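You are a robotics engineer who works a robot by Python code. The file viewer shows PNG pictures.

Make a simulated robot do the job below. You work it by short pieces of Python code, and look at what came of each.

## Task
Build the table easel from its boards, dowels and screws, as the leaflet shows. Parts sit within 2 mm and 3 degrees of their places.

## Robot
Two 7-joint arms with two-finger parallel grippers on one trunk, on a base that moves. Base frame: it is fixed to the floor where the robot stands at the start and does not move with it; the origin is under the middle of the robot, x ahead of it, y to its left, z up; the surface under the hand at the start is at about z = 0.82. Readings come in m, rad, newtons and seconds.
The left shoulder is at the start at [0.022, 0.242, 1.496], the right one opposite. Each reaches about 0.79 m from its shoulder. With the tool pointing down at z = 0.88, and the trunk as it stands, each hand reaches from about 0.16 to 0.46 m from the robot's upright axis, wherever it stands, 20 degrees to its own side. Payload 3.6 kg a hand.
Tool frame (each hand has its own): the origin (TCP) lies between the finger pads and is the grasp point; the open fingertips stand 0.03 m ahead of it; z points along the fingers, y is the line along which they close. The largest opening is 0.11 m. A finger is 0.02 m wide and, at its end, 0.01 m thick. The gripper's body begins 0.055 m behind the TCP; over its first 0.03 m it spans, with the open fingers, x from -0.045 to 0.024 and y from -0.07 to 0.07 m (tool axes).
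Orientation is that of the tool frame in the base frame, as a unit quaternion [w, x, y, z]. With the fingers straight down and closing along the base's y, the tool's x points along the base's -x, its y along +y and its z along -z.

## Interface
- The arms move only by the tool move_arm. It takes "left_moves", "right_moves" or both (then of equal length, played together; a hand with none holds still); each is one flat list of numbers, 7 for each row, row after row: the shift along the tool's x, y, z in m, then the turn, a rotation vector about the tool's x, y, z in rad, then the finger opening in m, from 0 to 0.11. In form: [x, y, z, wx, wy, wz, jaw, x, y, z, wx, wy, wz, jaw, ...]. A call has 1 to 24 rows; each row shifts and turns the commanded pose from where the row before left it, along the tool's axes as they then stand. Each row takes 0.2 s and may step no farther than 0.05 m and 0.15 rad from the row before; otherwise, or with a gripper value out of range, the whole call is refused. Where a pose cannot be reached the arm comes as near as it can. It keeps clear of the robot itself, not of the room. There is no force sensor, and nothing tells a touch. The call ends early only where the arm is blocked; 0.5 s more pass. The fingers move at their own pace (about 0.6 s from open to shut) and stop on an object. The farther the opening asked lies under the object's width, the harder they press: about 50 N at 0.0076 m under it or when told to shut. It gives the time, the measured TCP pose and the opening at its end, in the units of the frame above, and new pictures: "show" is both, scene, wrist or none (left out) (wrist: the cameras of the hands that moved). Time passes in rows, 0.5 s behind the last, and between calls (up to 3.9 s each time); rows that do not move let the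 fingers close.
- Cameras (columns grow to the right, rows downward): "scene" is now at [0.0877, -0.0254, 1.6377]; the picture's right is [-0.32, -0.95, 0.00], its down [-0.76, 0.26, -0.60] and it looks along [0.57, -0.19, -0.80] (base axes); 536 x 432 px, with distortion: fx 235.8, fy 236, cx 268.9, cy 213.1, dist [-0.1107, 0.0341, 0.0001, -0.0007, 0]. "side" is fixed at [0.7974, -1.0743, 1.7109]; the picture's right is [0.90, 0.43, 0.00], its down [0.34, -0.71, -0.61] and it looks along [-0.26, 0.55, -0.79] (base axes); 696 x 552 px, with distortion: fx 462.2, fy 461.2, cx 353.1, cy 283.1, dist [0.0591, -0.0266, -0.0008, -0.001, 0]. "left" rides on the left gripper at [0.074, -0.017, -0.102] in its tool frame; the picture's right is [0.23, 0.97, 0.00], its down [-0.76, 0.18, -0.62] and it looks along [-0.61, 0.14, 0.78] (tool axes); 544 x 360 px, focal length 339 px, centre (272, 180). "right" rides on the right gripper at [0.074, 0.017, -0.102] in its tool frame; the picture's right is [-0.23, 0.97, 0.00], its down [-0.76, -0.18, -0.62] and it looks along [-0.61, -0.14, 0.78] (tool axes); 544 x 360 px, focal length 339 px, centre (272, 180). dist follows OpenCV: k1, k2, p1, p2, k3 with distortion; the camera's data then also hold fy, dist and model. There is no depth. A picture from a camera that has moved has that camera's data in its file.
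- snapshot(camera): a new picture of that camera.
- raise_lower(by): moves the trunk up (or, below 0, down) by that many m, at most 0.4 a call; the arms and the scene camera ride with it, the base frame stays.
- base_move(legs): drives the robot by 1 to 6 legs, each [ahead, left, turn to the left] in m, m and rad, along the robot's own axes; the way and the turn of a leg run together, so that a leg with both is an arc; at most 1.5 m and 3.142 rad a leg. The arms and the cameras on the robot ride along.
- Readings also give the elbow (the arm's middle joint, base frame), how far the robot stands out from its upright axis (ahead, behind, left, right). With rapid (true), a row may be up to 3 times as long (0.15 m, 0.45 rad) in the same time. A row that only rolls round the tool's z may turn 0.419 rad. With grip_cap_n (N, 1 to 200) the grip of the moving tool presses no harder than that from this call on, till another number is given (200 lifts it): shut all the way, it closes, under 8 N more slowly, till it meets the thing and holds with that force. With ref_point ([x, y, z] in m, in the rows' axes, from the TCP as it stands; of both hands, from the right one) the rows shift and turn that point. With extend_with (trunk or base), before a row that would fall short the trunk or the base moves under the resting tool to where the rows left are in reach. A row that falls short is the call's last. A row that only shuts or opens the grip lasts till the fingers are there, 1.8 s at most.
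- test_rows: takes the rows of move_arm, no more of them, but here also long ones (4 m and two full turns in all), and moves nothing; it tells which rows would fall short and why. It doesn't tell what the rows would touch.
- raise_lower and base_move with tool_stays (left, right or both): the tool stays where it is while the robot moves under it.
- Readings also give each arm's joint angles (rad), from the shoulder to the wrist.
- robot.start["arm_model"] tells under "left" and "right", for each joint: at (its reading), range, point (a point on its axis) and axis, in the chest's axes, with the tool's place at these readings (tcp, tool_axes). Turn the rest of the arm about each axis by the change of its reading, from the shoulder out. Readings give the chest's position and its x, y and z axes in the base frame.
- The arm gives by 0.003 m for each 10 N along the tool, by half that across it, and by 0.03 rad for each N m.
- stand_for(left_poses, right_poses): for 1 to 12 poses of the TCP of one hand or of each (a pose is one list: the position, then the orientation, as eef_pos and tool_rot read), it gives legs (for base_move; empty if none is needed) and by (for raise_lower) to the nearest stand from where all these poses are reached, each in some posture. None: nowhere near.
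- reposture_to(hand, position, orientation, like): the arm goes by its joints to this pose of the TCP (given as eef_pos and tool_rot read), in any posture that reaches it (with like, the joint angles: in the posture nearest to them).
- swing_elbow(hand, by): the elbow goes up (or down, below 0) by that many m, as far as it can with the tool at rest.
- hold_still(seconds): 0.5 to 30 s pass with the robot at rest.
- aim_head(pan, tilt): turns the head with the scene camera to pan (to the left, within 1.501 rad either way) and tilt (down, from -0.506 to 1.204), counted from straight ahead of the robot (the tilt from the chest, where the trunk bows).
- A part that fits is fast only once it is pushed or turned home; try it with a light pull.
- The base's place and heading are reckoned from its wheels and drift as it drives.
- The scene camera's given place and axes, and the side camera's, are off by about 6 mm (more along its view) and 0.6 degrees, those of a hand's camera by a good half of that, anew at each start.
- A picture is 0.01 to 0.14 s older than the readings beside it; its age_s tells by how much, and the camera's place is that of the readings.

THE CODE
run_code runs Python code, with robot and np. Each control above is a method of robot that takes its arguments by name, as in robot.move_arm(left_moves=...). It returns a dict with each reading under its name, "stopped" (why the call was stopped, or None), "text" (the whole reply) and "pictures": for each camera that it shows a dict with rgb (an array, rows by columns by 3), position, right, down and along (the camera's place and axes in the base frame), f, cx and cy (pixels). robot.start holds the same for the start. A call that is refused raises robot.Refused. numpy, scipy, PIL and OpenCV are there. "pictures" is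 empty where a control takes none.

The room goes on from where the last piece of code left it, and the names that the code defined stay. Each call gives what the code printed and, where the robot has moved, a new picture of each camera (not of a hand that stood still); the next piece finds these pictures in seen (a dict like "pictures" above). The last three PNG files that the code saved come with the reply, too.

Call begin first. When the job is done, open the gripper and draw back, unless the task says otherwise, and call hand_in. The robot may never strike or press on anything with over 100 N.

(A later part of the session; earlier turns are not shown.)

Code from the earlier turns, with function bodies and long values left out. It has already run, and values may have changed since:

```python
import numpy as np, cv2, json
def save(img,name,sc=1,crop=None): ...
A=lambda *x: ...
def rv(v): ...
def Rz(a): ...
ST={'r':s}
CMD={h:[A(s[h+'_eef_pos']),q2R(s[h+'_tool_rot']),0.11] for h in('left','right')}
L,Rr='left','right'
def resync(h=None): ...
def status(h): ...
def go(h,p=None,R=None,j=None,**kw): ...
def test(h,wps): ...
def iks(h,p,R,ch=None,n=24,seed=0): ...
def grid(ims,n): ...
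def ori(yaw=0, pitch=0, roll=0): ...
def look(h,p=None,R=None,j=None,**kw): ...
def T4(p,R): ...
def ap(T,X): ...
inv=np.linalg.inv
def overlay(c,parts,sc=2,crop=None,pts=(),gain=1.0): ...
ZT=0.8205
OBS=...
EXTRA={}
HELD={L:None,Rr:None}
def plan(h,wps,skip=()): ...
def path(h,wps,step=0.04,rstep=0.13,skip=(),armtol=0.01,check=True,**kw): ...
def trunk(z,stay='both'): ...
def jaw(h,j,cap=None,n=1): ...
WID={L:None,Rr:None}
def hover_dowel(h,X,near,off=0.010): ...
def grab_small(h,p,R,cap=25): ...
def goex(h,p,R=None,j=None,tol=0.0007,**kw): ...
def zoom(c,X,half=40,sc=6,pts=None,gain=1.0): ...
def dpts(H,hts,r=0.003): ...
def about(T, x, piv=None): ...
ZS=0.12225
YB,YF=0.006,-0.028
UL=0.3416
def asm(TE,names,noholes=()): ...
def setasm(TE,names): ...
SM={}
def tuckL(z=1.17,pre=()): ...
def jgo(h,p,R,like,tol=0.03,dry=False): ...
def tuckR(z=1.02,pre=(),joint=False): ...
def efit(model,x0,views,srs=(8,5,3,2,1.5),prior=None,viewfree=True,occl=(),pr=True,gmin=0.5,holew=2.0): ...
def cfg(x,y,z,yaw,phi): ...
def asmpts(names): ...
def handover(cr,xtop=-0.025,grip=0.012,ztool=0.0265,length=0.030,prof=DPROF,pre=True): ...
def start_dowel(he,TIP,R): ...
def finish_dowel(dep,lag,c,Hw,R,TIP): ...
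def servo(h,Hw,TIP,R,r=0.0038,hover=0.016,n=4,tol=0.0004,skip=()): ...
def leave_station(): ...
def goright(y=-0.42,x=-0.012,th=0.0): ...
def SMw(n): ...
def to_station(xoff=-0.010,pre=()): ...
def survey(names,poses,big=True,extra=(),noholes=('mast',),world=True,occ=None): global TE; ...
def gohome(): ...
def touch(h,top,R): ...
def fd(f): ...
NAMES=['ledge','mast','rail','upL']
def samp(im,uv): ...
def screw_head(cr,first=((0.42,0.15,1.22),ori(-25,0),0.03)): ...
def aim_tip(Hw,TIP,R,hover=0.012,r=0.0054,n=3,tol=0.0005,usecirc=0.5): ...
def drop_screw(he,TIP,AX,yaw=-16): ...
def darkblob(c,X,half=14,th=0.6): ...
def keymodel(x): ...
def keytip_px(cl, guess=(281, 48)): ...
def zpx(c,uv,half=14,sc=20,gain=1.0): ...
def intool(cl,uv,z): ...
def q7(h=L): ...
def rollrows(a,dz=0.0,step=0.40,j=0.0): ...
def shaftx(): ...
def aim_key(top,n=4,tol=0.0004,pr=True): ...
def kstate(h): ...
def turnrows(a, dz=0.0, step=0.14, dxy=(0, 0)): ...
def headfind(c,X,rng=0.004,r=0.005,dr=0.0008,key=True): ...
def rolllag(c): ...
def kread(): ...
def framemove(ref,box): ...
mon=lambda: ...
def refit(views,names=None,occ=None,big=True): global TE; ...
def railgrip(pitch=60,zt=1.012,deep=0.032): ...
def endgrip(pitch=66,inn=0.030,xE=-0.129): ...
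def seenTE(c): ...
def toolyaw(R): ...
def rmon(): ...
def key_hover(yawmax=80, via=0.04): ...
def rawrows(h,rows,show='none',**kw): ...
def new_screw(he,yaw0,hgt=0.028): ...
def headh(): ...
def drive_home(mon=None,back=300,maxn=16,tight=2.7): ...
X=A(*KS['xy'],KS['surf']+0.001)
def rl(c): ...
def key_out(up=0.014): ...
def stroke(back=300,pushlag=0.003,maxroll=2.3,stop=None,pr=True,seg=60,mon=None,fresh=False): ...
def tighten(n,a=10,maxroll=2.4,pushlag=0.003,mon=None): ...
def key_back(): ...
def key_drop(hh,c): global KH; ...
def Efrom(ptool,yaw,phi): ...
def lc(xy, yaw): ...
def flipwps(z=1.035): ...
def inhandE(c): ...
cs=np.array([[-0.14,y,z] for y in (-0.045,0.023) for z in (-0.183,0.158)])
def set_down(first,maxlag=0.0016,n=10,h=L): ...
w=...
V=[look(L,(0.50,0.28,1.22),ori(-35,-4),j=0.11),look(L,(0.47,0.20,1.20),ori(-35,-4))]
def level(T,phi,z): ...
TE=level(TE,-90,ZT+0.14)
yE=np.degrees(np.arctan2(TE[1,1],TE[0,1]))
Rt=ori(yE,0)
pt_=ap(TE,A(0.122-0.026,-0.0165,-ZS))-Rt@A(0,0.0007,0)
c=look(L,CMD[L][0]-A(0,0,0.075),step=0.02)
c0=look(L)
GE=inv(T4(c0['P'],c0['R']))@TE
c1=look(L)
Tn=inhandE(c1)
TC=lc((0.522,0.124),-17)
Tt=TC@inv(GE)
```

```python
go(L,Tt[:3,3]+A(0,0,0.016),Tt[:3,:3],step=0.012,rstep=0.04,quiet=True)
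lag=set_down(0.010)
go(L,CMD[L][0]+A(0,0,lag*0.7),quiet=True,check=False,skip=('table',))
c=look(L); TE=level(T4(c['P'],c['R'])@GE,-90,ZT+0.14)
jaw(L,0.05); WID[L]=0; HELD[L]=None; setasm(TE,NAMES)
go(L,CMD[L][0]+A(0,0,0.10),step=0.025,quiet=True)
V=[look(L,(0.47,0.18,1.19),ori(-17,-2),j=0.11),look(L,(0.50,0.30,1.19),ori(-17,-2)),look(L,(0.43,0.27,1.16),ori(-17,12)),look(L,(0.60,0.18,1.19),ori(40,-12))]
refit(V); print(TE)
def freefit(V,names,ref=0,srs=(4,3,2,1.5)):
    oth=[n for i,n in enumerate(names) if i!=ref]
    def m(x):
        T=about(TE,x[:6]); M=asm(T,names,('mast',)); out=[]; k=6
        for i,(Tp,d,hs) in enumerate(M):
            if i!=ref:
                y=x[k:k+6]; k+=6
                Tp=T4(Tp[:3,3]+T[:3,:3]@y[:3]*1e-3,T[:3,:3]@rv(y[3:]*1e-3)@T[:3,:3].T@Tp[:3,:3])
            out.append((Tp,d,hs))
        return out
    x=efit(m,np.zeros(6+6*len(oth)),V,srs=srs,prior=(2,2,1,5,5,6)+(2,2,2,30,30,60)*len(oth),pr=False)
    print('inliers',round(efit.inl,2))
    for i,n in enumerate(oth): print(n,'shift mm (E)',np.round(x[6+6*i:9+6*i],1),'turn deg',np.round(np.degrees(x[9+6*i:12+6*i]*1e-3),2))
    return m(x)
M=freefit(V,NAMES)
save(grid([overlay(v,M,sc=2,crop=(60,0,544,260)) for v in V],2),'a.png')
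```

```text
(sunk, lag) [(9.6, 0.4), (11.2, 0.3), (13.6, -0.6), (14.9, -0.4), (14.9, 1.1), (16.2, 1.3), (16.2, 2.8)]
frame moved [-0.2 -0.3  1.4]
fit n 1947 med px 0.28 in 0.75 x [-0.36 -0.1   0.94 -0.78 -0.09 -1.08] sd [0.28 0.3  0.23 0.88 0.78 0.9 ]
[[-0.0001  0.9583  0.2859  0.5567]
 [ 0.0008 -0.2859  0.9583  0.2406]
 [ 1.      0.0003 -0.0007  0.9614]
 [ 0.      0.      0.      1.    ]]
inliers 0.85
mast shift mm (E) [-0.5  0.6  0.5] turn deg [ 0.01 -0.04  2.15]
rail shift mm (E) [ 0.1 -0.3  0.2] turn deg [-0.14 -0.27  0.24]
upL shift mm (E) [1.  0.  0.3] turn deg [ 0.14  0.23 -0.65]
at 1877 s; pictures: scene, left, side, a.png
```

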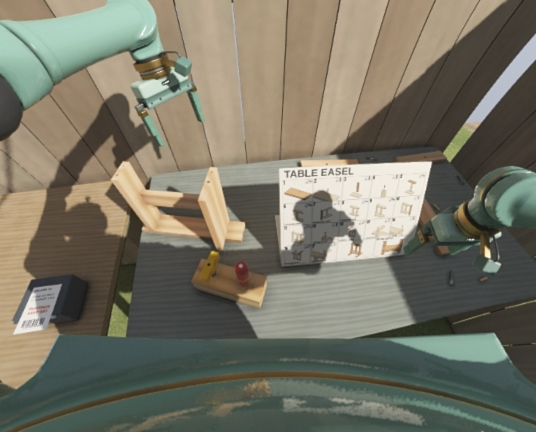

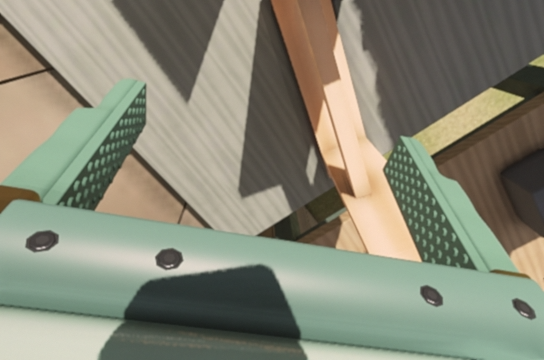

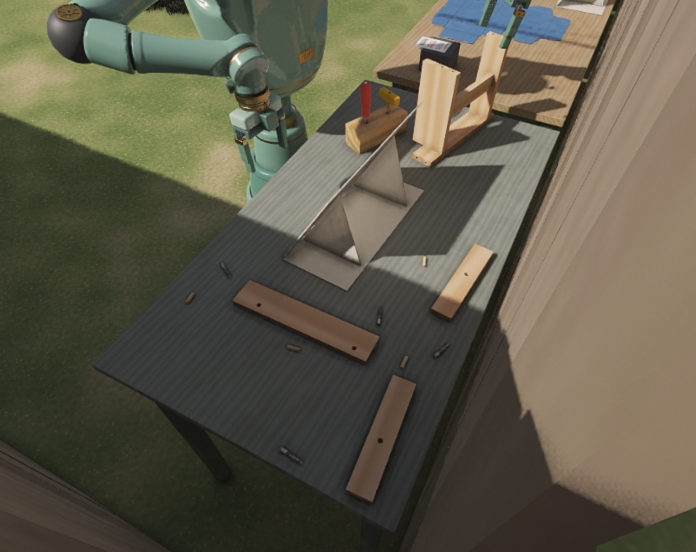

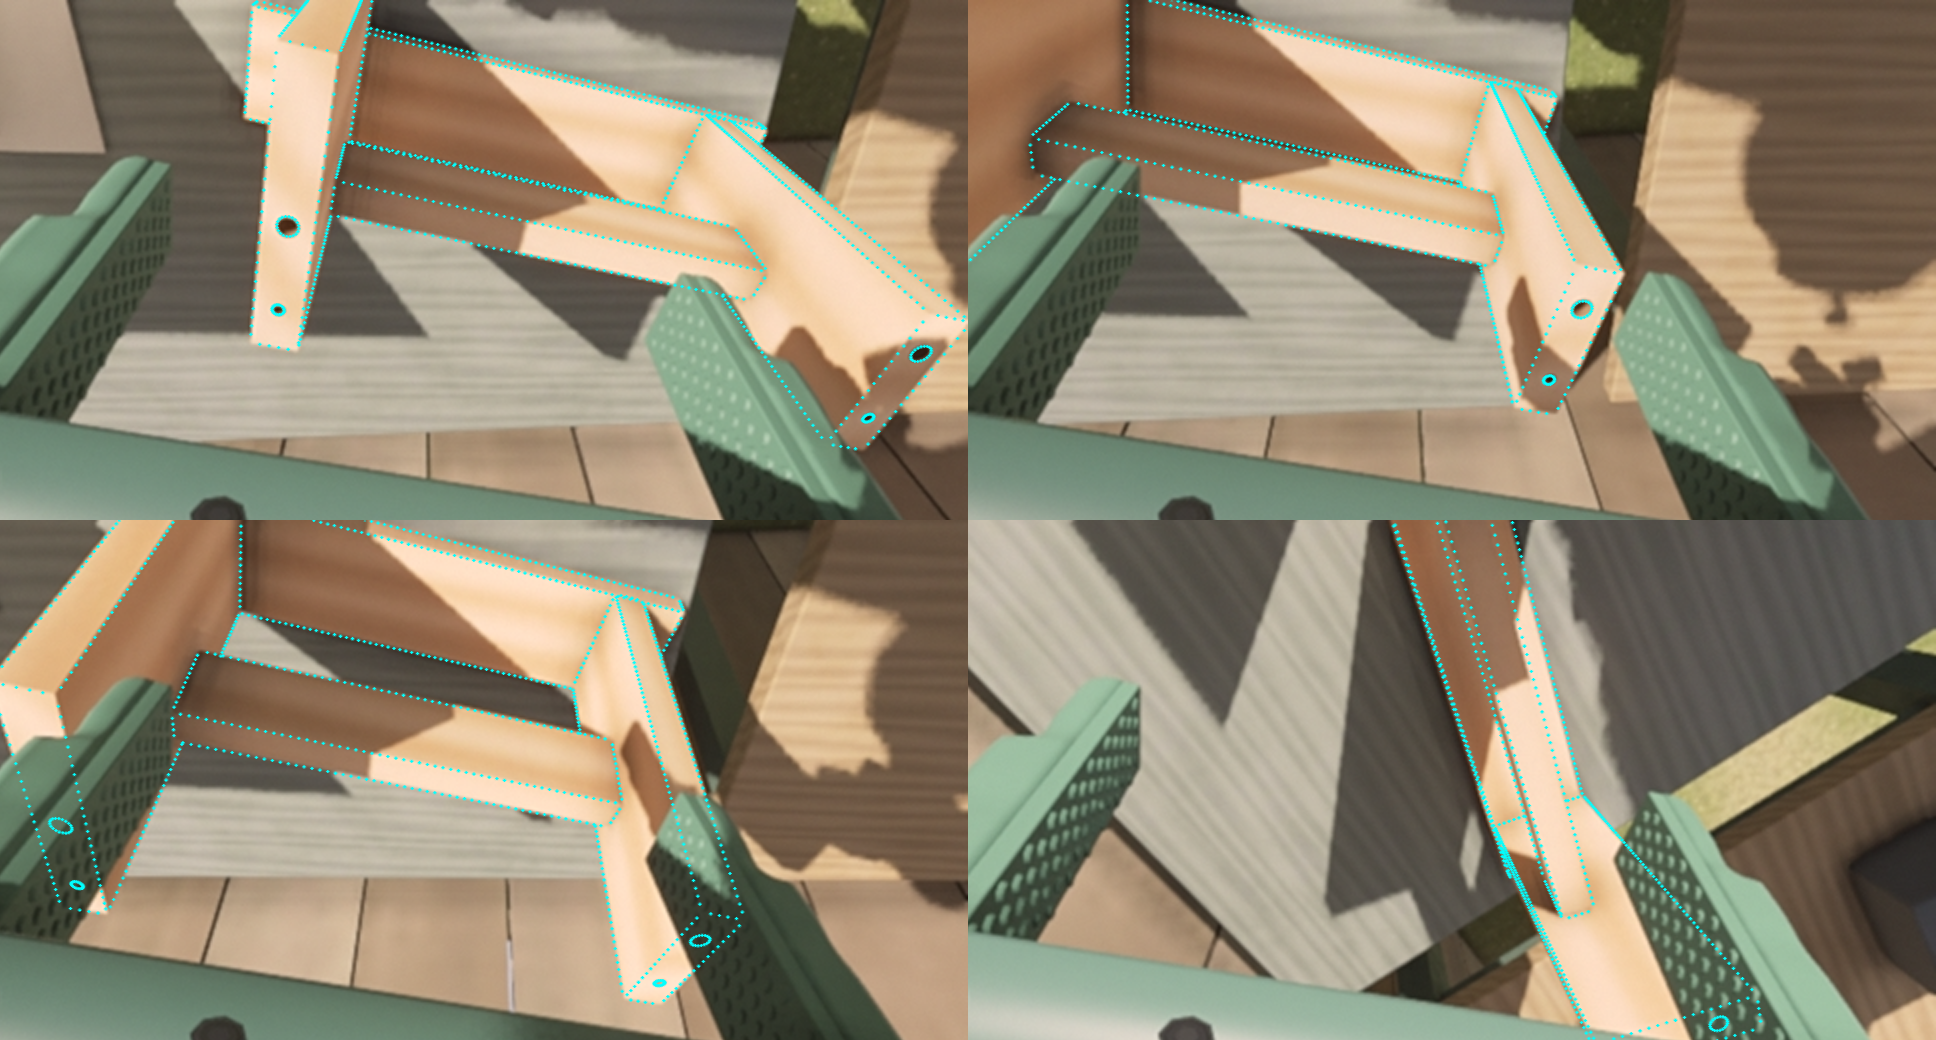

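```python
tuckL(z=1.20,pre=[((0.50,0.22,1.21),ori(-10,0),0.03)])
trunk(1.41)
tuckR()
goright()
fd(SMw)
p,R=hover_dowel(Rr,SM['d3']+A(0.01,0.012,0),0)
print(p,toolyaw(R)); status(Rr)
```

```text
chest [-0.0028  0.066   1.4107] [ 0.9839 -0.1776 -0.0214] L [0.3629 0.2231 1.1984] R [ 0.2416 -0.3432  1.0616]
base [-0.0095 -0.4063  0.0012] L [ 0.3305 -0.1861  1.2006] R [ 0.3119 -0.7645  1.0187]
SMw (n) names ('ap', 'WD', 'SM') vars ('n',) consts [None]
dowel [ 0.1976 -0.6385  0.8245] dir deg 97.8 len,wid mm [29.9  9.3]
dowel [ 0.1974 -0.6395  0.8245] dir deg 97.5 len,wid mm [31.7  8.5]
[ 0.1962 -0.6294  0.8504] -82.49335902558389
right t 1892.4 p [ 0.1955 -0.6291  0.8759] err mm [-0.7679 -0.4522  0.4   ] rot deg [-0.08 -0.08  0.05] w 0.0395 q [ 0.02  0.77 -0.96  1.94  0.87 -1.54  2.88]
at 1892 s; pictures: scene, right, left, side, a.png
```

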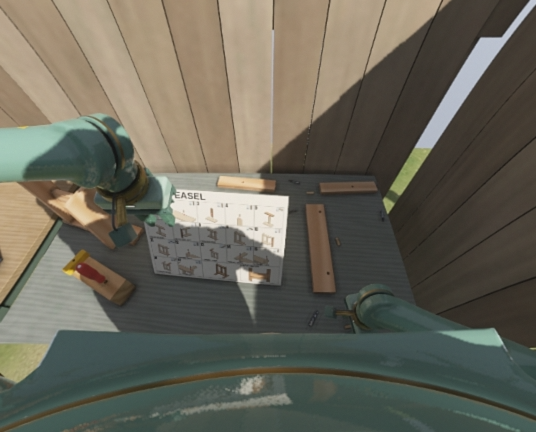

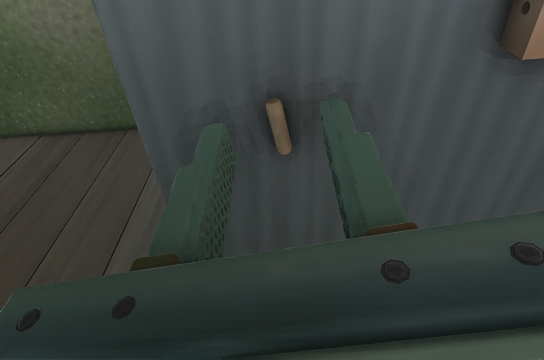

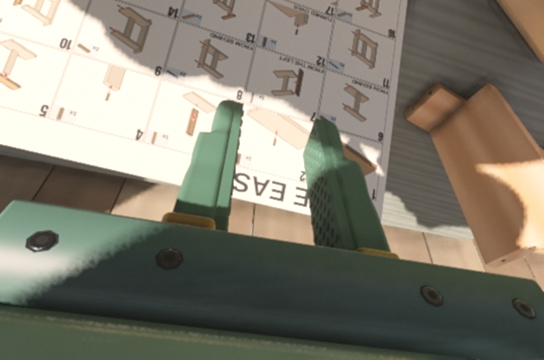

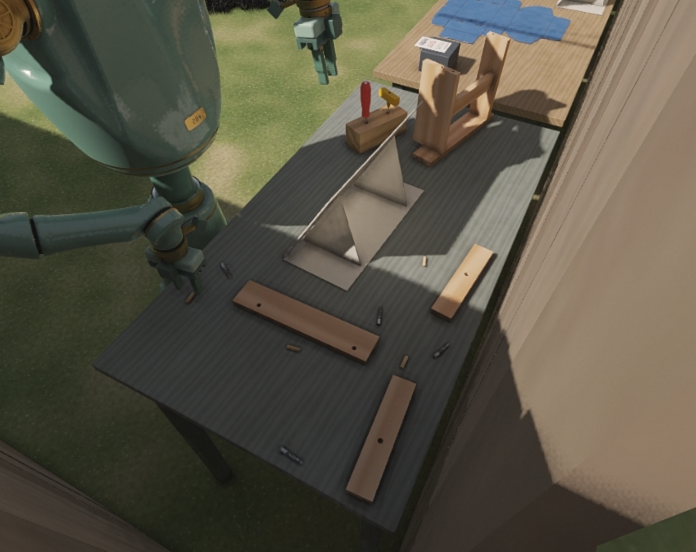

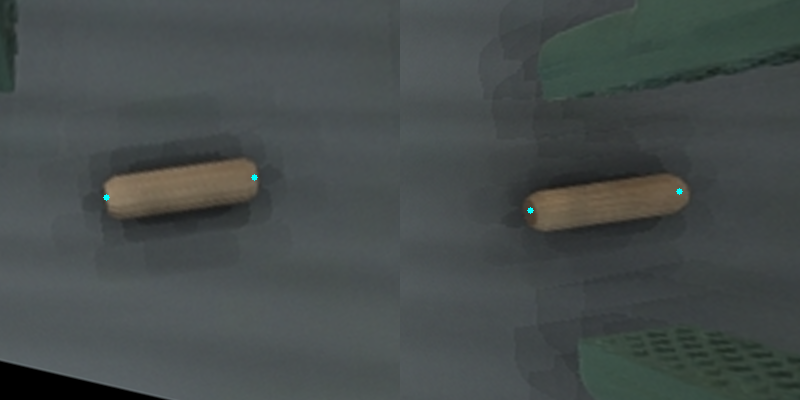

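```python
grab_small(Rr,p,R)
tuckR(pre=[(CMD[Rr][0]+A(.04,0,.06),None)])
gohome()
cr=to_station(); status(Rr)
xt=handover(cr); TIP=A(*xt[:3])*1e-3
go(L,(0.42,0.12,1.23),ori(-25,0),quiet=True)
SURV=[((0.49,0.25,1.22),ori(-17,-4)),((0.47,0.16,1.20),ori(-17,-4))]
survey(NAMES,SURV)
```

```text
right t 1894.0 p [ 0.1973 -0.6301  0.85  ] err mm [ 1.0743 -0.6344 -0.4452] rot deg [-0.08 -0.08 -0.13] w 0.0275 q [-0.03  0.71 -0.91  1.84  0.82 -1.48  2.79]
width 0.0062 0.0062
base [-0.0052  0.0655 -0.1678] L [0.3679 0.2313 1.1979] R [ 0.2539 -0.3383  1.02  ]
right t 1908.9 p [ 0.3383 -0.0029  1.1304] err mm [1.5733 0.0862 0.4   ] rot deg [-0.01  0.18  0.14] w 0.0062 q [ 0.06  0.53 -0.66  1.98  1.96 -0.53 -1.23]
left width 0.0062
tip [-0.76 -0.2  47.36  3.25] view shift [ 0.  -0.1  0.3]
right t 1916.4 p [ 0.3129 -0.047   1.1302] err mm [ 1.199  -0.7387  0.2   ] rot deg [-0.09  0.32 -0.  ] w 0.11 q [-0.08  0.62 -0.52  2.04  2.13 -0.62 -1.33]
moved [ 1.3  8.1 15.4]
fit n 1020 med px 0.35 in 0.71 x [-0.5   0.24  0.51  0.86  1.43 -0.95] sd [0.39 0.39 0.27 1.04 1.01 1.12]
at 1921 s; pictures: scene, right, left, side, h.png, s.png
```

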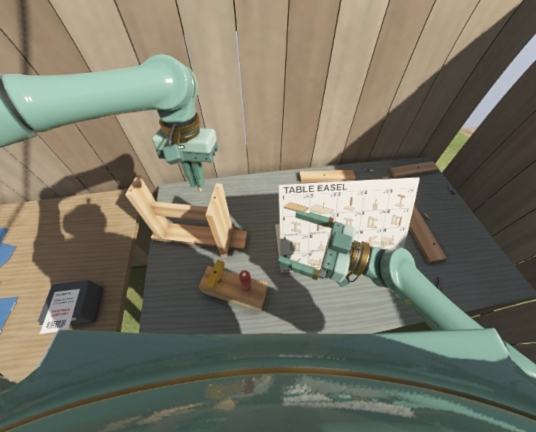

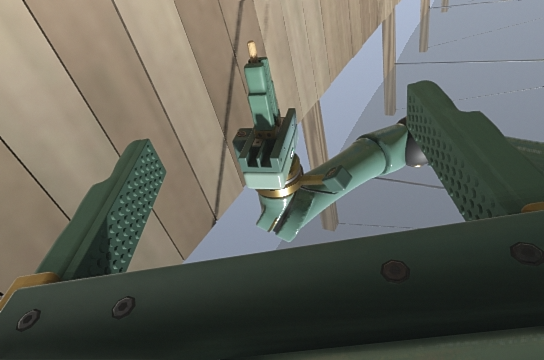

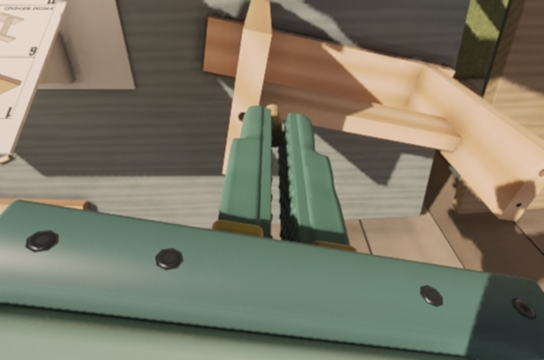

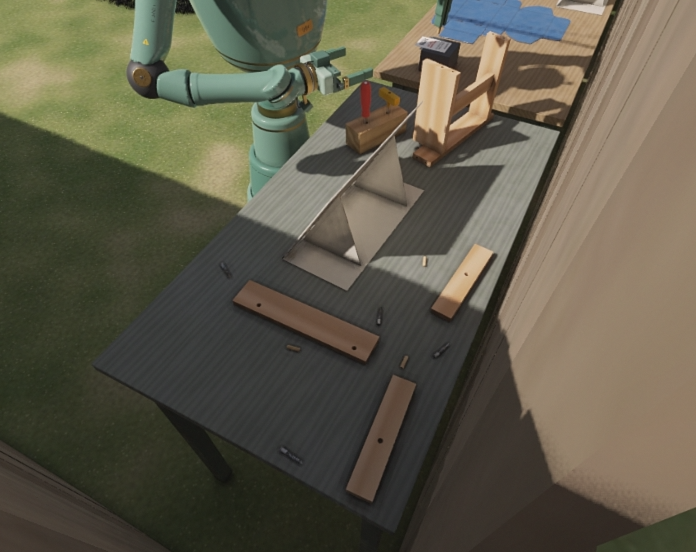

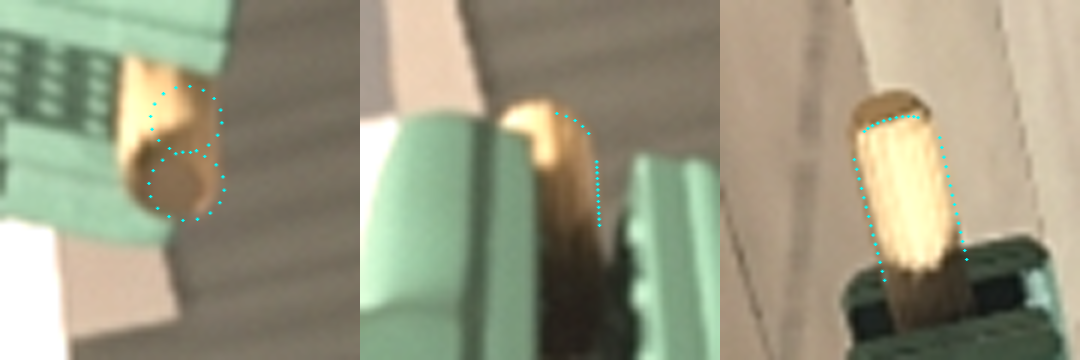

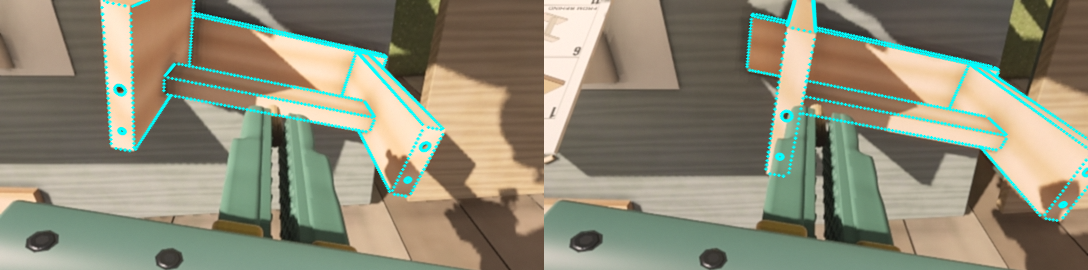

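```python
yE=np.degrees(np.arctan2(TE[1,1],TE[0,1])); Rw=ori(yE,0)
dep,lag,c,Hw=start_dowel(A(0.122,YF,-ZS),TIP,Rw)
print(dep,lag); save(servo.im,'a.png')
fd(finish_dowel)
```

```text
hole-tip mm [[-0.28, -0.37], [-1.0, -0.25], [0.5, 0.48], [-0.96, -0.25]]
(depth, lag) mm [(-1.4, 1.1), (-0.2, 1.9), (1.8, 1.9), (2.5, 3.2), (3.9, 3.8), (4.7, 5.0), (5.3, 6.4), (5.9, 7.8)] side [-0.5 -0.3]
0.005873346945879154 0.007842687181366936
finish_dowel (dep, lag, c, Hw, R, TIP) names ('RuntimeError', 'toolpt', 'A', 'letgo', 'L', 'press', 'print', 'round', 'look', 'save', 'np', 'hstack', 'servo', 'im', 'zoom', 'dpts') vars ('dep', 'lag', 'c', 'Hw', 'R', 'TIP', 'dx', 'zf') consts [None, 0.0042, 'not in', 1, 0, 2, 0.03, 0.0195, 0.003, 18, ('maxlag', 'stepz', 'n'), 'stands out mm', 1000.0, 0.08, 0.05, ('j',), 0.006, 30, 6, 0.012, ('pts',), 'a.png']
at 1934 s; pictures: scene, right, left, side, a.png
```

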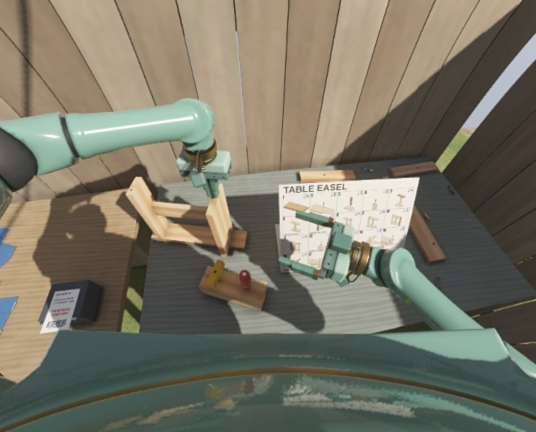

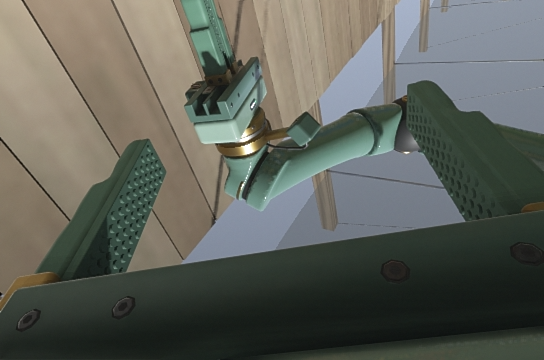

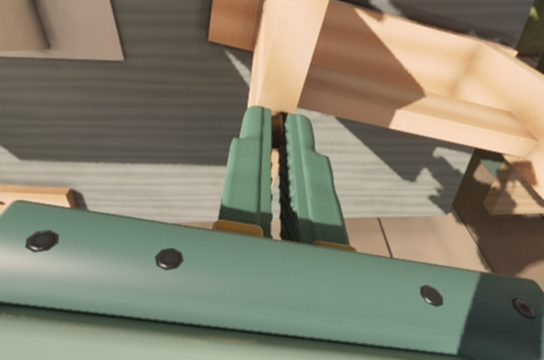

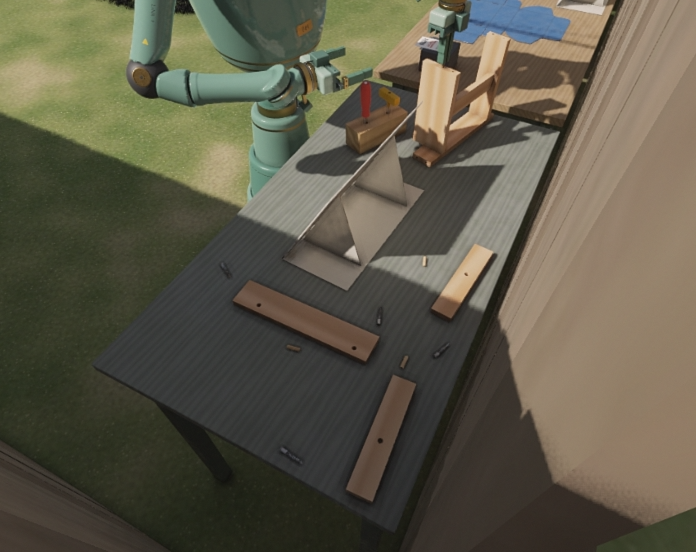

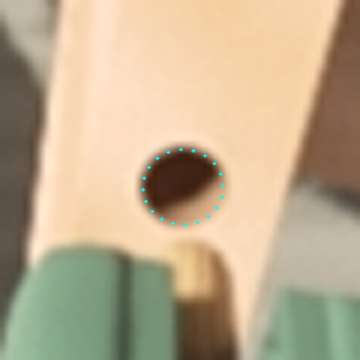

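```python
finish_dowel(dep,lag,c,Hw,Rw,TIP)
```

```text
STOPPED: stopped in row 1 (left hand): the arm was blocked; the commanded pose is now the measured one
NOTE: stopped in row 1 (left hand): the arm was blocked; the commanded pose is now the measured one
time: 1946.1
left_eef_pos: [0.4857, 0.1492, 1.1217]
left_tool_rot: [0.008, 0.118, 0.993, -0.001]
left_width: 0.0001
left_joint angles: [1.473, 0.524, -1.714, 1.522, 1.946, -1.62, 1.386]
left_elbow: [0.338, 0.3919, 1.3727]
right_eef_pos: [0.3056, -0.0427, 1.1297]
right_tool_rot: [0.603, -0.365, 0.607, 0.366]
right_width: 0.11
right_joint angles: [-0.08, 0.611, -0.515, 2.032, 2.142, -0.632, -1.342]
right_elbow: [-0.0393, -0.3487, 1.1482]
left joints allow a turn about the tool's z of: [4.538, -1.92]
trunk travel left (down, up): [-0.526, 0.237]
robot x, y, heading: [-0.0177, 0.057, -0.128]
stands out: [0.538, 0.29, 0.442, 0.485]
chest position: [-0.007, 0.0593, 1.4123]
chest axes: [[0.9925, -0.1205, -0.0216], [0.1205, 0.9927, 0.0001], [0.0214, -0.0027, 0.9998]]
head pan, tilt: [0.002, 0.951]
stopped in row 1 (left hand): the arm was blocked; the commanded pose is now the measured one
left t 1946.1 p [0.4987 0.1304 1.1217] err mm [ 4.7628 -1.6441 23.2533] rot deg [-0.27 -0.88 -0.05] w 0.0001 q [ 1.47  0.52 -1.71  1.52  1.95 -1.62  1.39]
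Traceback (most recent call last):
  File "code3", line 45, in go
    def go(h,p=None,R=None,j=None,**kw): return path(h,[(p,R,j)],**kw)
                                                ~~~~^^^^^^^^^^^^^^^^^^
  File "code31", line 30, in path
    return _path1(h,wps,step,rstep,skip,**kw)
  File "code26", line 49, in path
    return _path0(h,wps,step,rstep,**kw)
  File "code3", line 42, in path
    print(r['text']); status(h); resync(h); raise RuntimeError('stopped')
                                            ^^^^^^^^^^^^^^^^^^^^^^^^^^^^^
RuntimeError: stopped
at 1946 s; pictures: scene, left, side
```

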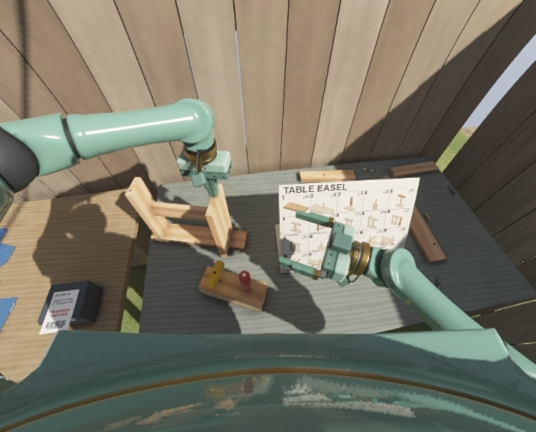

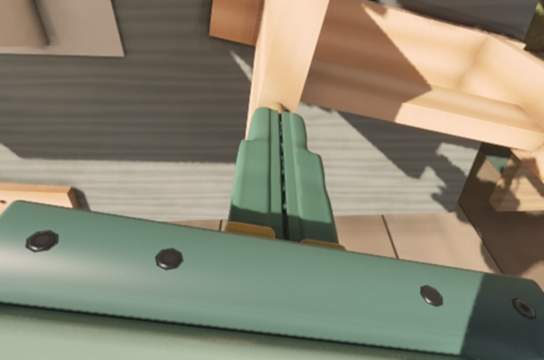

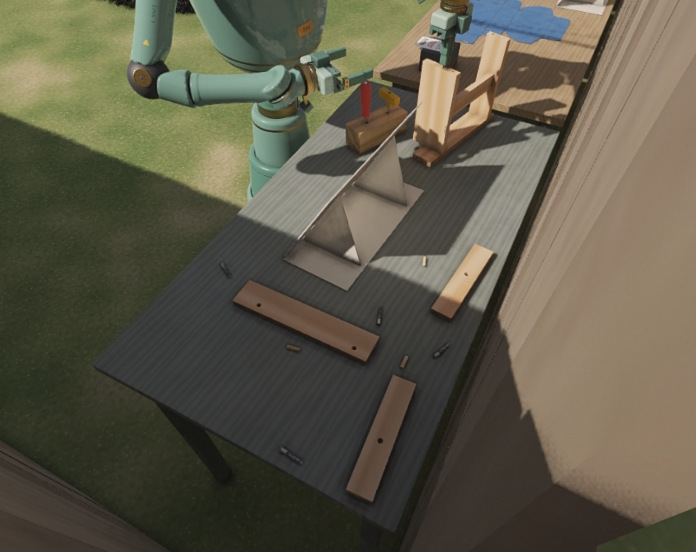

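```python
go(L,CMD[L][0]+A(0,0,0.02),step=0.008,quiet=True,skip=tuple(EXTRA)); resync(L)
go(L,CMD[L][0],Rw,quiet=True,skip=tuple(EXTRA))
zt=touch(L,Hw+A(0,0,0.010),Rw); zs=touch(L,ap(TE,A(0.122,-0.060,-ZS)),Rw)
print(zt,zs,(zt-zs)*1e3)
c=look(L,Hw+A(-0.02,0,0.09),Rw,j=0.05)
save(zoom(c,Hw+A(0,0,0.005),half=30,sc=8,pts=dpts(Hw,(0,0.010),0.004)),'a.png')
```

```text
1.0926252444997469 1.0832658354791518 9.359409020595066
at 1960 s; pictures: scene, right, left, side, a.png
```

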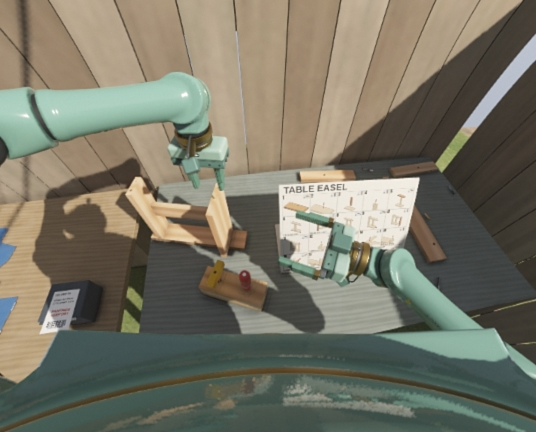

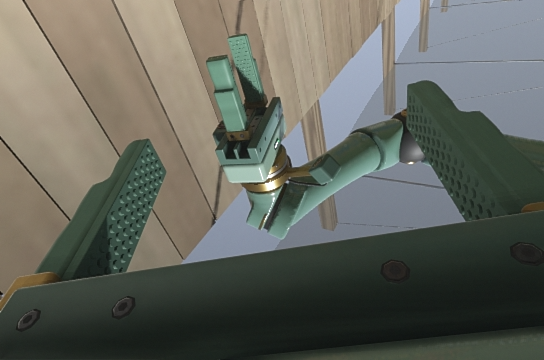

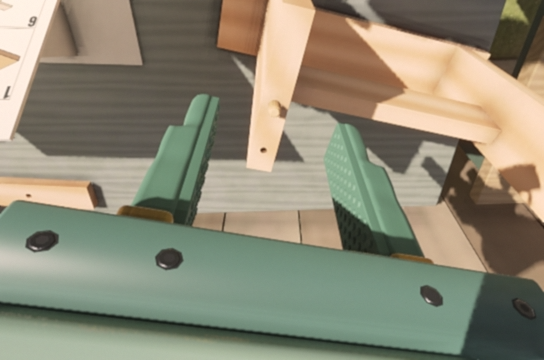

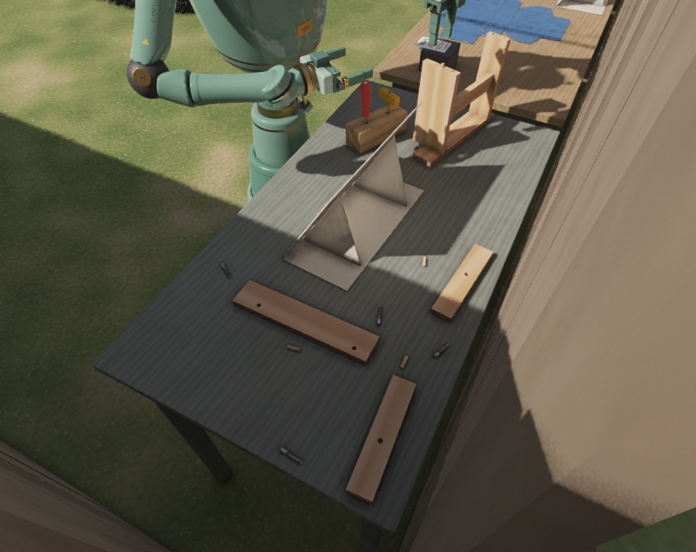

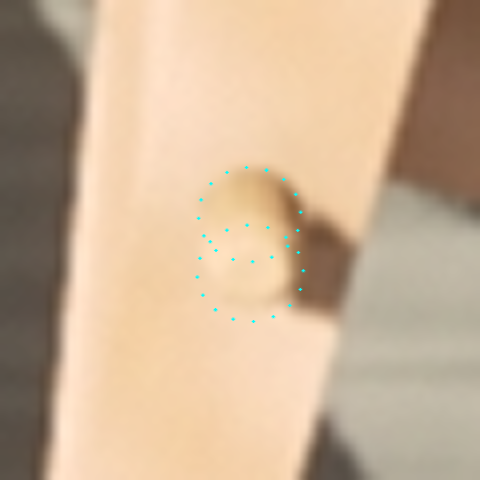

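```python
tuckL(z=1.20,pre=[((0.46,0.18,1.21),ori(-10,0),0.03)])
leave_station()
goright(y=-0.47,th=0.15)
X=SM['d6']+A(0.012,0.014,0)
for dz in (0,0.06,0.12):
    s=iks(Rr,A(X[0],X[1],0.852+dz),ori(0,0)); print(dz,[(round(a,2),np.round(q,2).tolist()) for a,q in s[:2]])
```

```text
Traceback (most recent call last):
  File "code203", line 3, in <module>
    goright(y=-0.47,th=0.15)
    ~~~~~~~^^^^^^^^^^^^^^^^^
  File "code105", line 49, in goright
    def goright(y=-0.42,x=-0.012,th=0.0): travel(x,y,th)
                                          ~~~~~~^^^^^^^^
  File "code75", line 15, in travel
    return drive(legs,stay=stay)
  File "code36", line 17, in drive
    if bad: raise RuntimeError('drive clearance %s %s'%(h,bad))
            ^^^^^^^^^^^^^^^^^^^^^^^^^^^^^^^^^^^^^^^^^^^^^^^^^^^
RuntimeError: drive clearance right {'leaflet': 0.0196}
at 1967 s; pictures: scene, right, left, side
```

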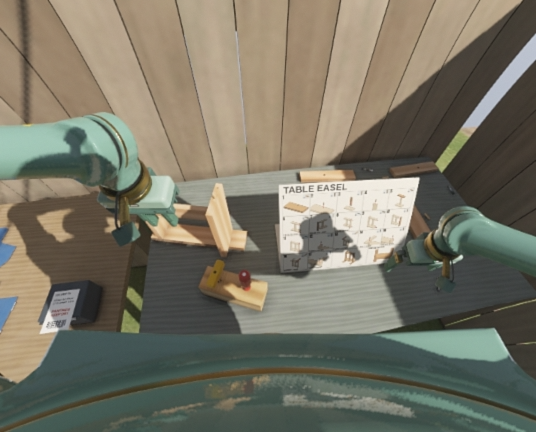

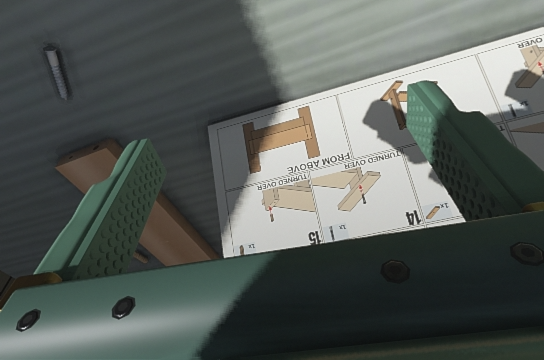

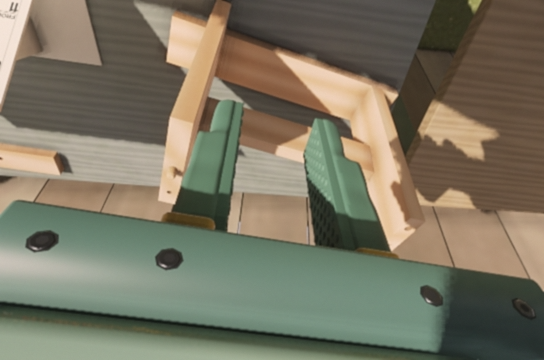

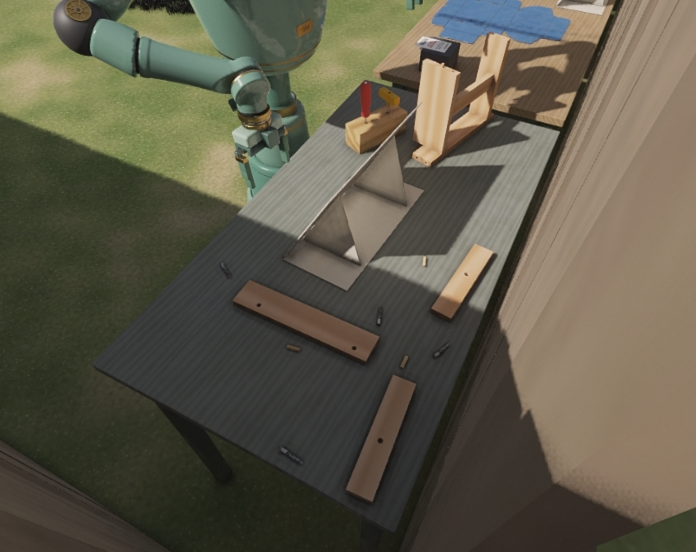

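```python
goright(y=-0.45)
X=SM['d6']+A(0.012,0.014,0)
for dz in (0,0.06,0.12):
    s=iks(Rr,A(X[0],X[1],0.852+dz),ori(0,0)); print(dz,[(round(a,2),np.round(q,2).tolist()) for a,q in s[:2]])
```

```text
base [-0.0042 -0.4388  0.0168] L [ 0.3289 -0.2187  1.2024] R [ 0.3157 -0.7995  1.0202]
0 [(0.56, [0.81, 0.23, -1.22, 0.59, 1.34, -1.21, 0.73]), (0.56, [0.78, 0.22, -1.08, 0.59, 1.24, -1.25, 0.71])]
0.06 [(0.82, [0.85, 0.42, -1.25, 0.99, 1.41, -1.42, 0.99]), (0.81, [0.83, 0.41, -1.19, 0.99, 1.38, -1.45, 0.99])]
0.12 [(0.93, [0.92, 0.53, -1.25, 1.23, 1.52, -1.59, 1.16]), (0.91, [0.87, 0.51, -1.17, 1.23, 1.48, -1.65, 1.16])]
at 1971 s; pictures: scene, right, left, side
```

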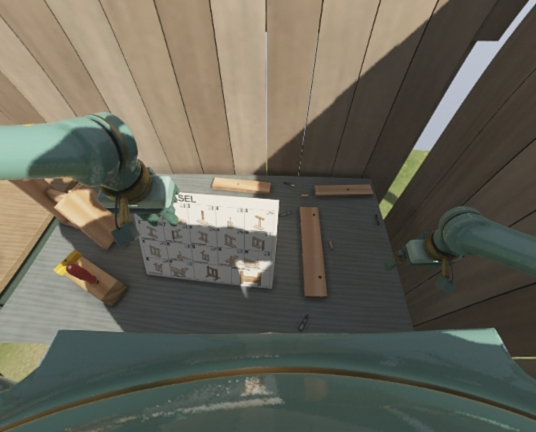

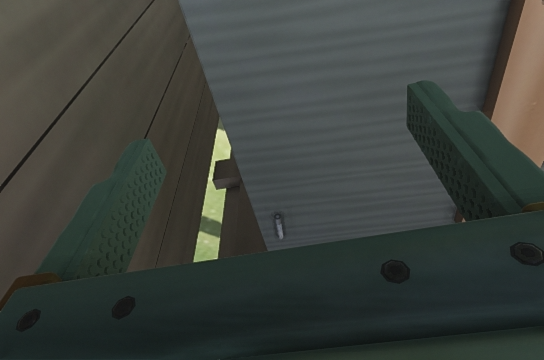

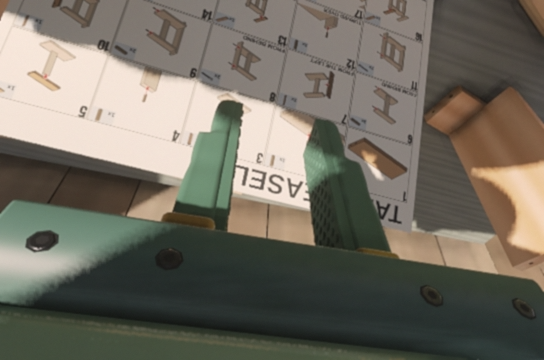

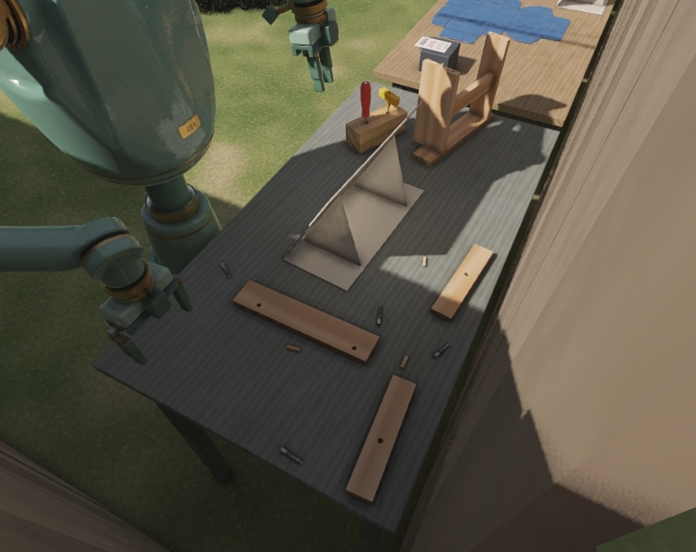

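```python
trunk(1.35)
OBS['upR']=(T4(A(0.471,-0.582,ZT+0.009),Rz(-0.02)),A(UL,0.068,0.018))
p,R=hover_dowel(Rr,X,0)
print(p,toolyaw(R)); status(Rr)
```

```text
chest [ 0.0084 -0.4396  1.3517] [ 0.999   0.0161 -0.041 ] L [ 0.3299 -0.2201  1.2019] R [ 0.3157 -0.8001  1.0203]
dowel [ 0.4743 -0.6487  0.8245] dir deg -169.6 len,wid mm [30.2  8.7]
dowel [ 0.4748 -0.6486  0.8245] dir deg -170.3 len,wid mm [30.9  8.4]
[ 0.4652 -0.65    0.8504] 9.678265280099026
right t 1977.1 p [ 0.464  -0.651   0.8756] err mm [-0.5418 -0.5009  0.1   ] rot deg [0.11 0.01 0.23] w 0.0404 q [ 0.74  0.5  -1.04  1.27  1.35 -1.65  0.96]
at 1977 s; pictures: scene, right, side, a.png
```

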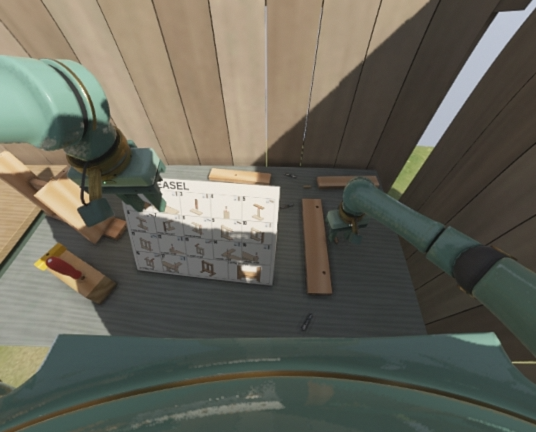

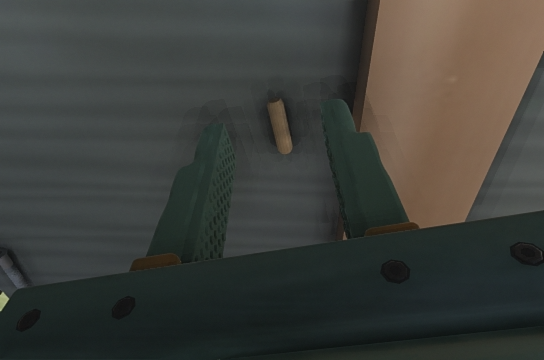

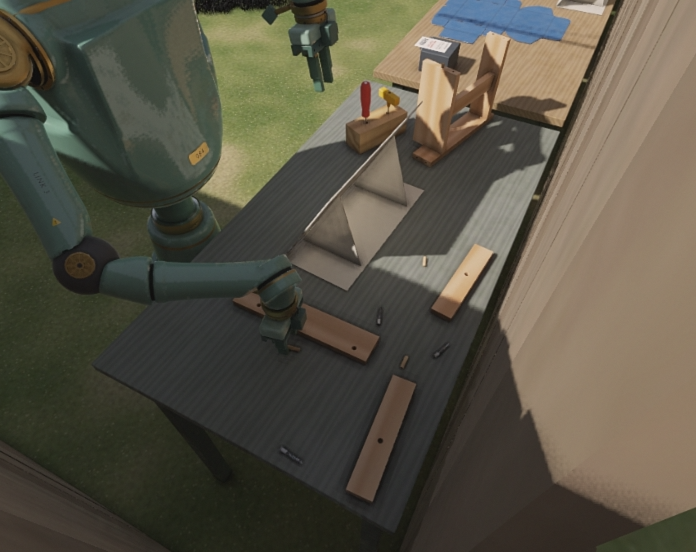

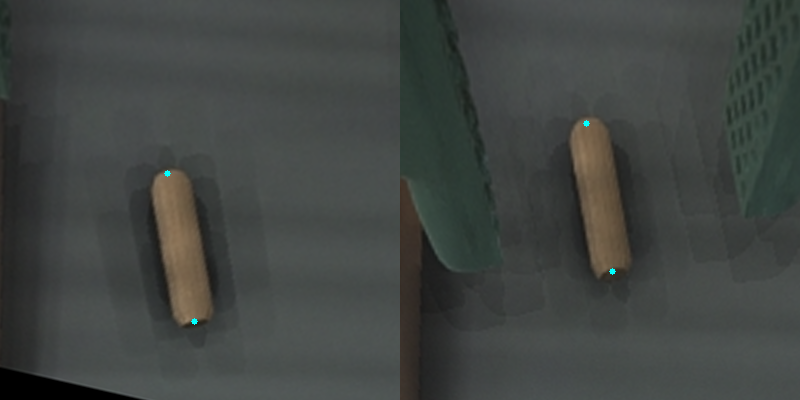

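```python
grab_small(Rr,p,R)
tuckR(pre=[(CMD[Rr][0]+A(-.02,0,.06),None)])
trunk(1.41)
gohome()
cr=to_station()
xt=handover(cr); TIP=A(*xt[:3])*1e-3
go(L,(0.42,0.12,1.23),ori(-25,0),quiet=True)
survey(NAMES,[((0.49,0.25,1.22),ori(-17,-4)),((0.52,0.30,1.20),ori(-17,-4))])
```

```text
right t 1978.9 p [ 0.4662 -0.6499  0.8502] err mm [ 1.0429  0.0677 -0.215 ] rot deg [0.11 0.12 0.02] w 0.0282 q [ 0.72  0.45 -1.04  1.16  1.3  -1.57  0.9 ]
width 0.0062 0.0062
chest [ 0.0025 -0.4377  1.4069] [ 0.9996  0.0162 -0.022 ] L [ 0.3289 -0.2207  1.202 ] R [ 0.3218 -0.7929  1.0198]
base [-0.0078  0.0657 -0.1632] L [0.3616 0.2196 1.2008] R [ 0.2498 -0.3438  1.0198]
left width 0.0061
tip [-0.76 -0.09 46.98  1.12] view shift [ 0.3 -0.5  0.5]
right t 2002.7 p [ 0.3117 -0.0473  1.1303] err mm [-0.0258 -1.0365  0.3   ] rot deg [-0.19  0.18 -0.12] w 0.1103 q [ 0.01  0.67 -0.62  2.05  2.17 -0.52 -1.38]
moved [-10.5   8.1  14.8]
fit n 975 med px 0.43 in 0.62 x [-0.21 -0.09 -0.14 -1.14 -1.14 -0.05] sd [0.39 0.39 0.26 1.11 1.06 1.08]
Traceback (most recent call last):
  File "code206", line 8, in <module>
    survey(NAMES,[((0.49,0.25,1.22),ori(-17,-4)),((0.52,0.30,1.20),ori(-17,-4))])
    ~~~~~~^^^^^^^^^^^^^^^^^^^^^^^^^^^^^^^^^^^^^^^^^^^^^^^^^^^^^^^^^^^^^^^^^^^^^^^
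  File "code107", line 54, in survey
    if efit.inl<0.7: raise RuntimeError('poor fit')
                     ^^^^^^^^^^^^^^^^^^^^^^^^^^^^^^
RuntimeError: poor fit
at 2007 s; pictures: scene, right, left, side, h.png, s.png
```

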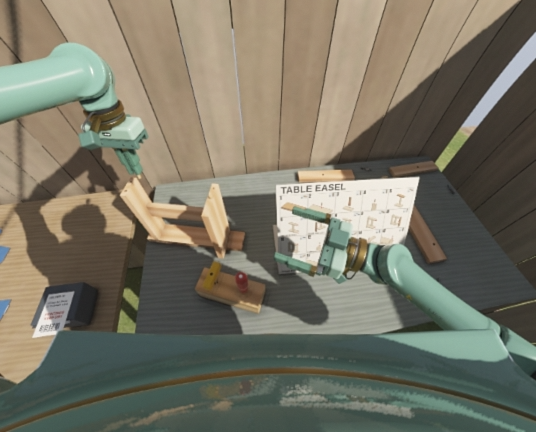

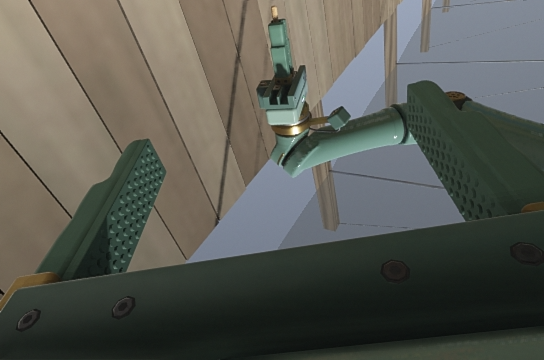

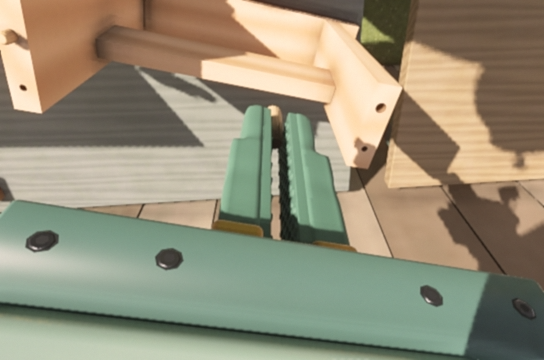

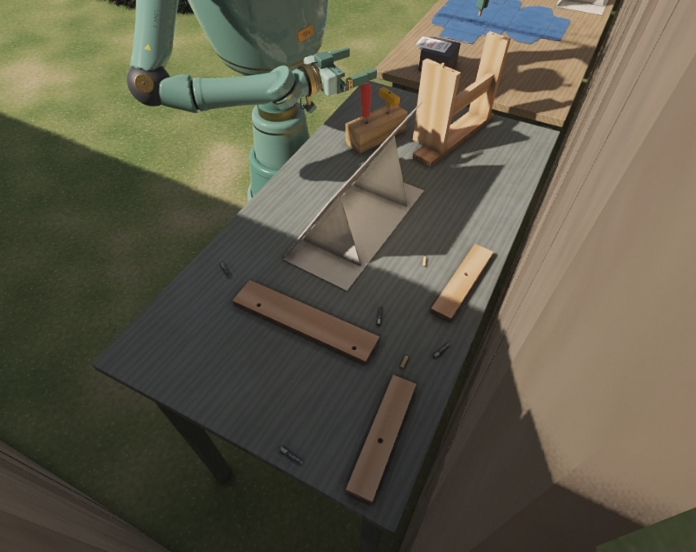

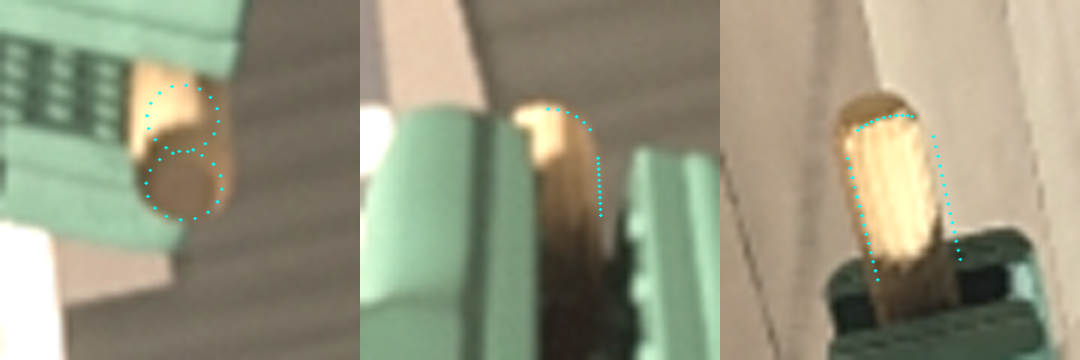

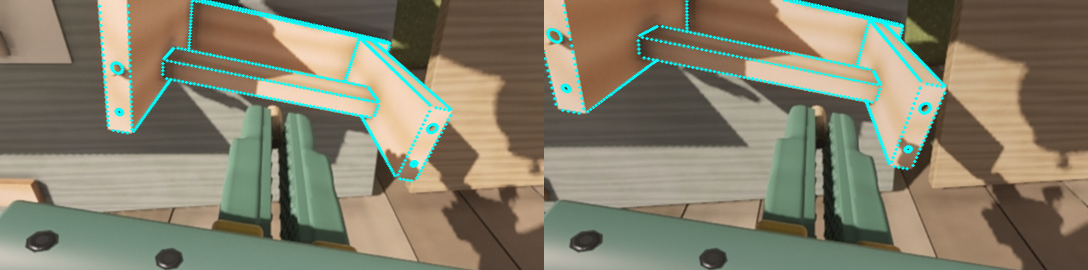

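```python
V=[look(L),look(L,(0.49,0.22,1.20),ori(-17,-2)),look(L,(0.42,0.26,1.13),ori(-17,22))]
M=freefit(V,NAMES)
save(grid([overlay(v,M,sc=3,crop=(70,0,470,200)) for v in V],1),'a.png')
```

```text
inliers 0.87
mast shift mm (E) [0.  0.5 0.1] turn deg [-0.3  -0.17  2.25]
rail shift mm (E) [-0.4  0.  -0.8] turn deg [-0.03 -0.57  0.44]
upL shift mm (E) [ 2.1 -0.2 -0.7] turn deg [ 0.07  0.45 -1.23]
at 2011 s; pictures: scene, right, left, side, a.png
```

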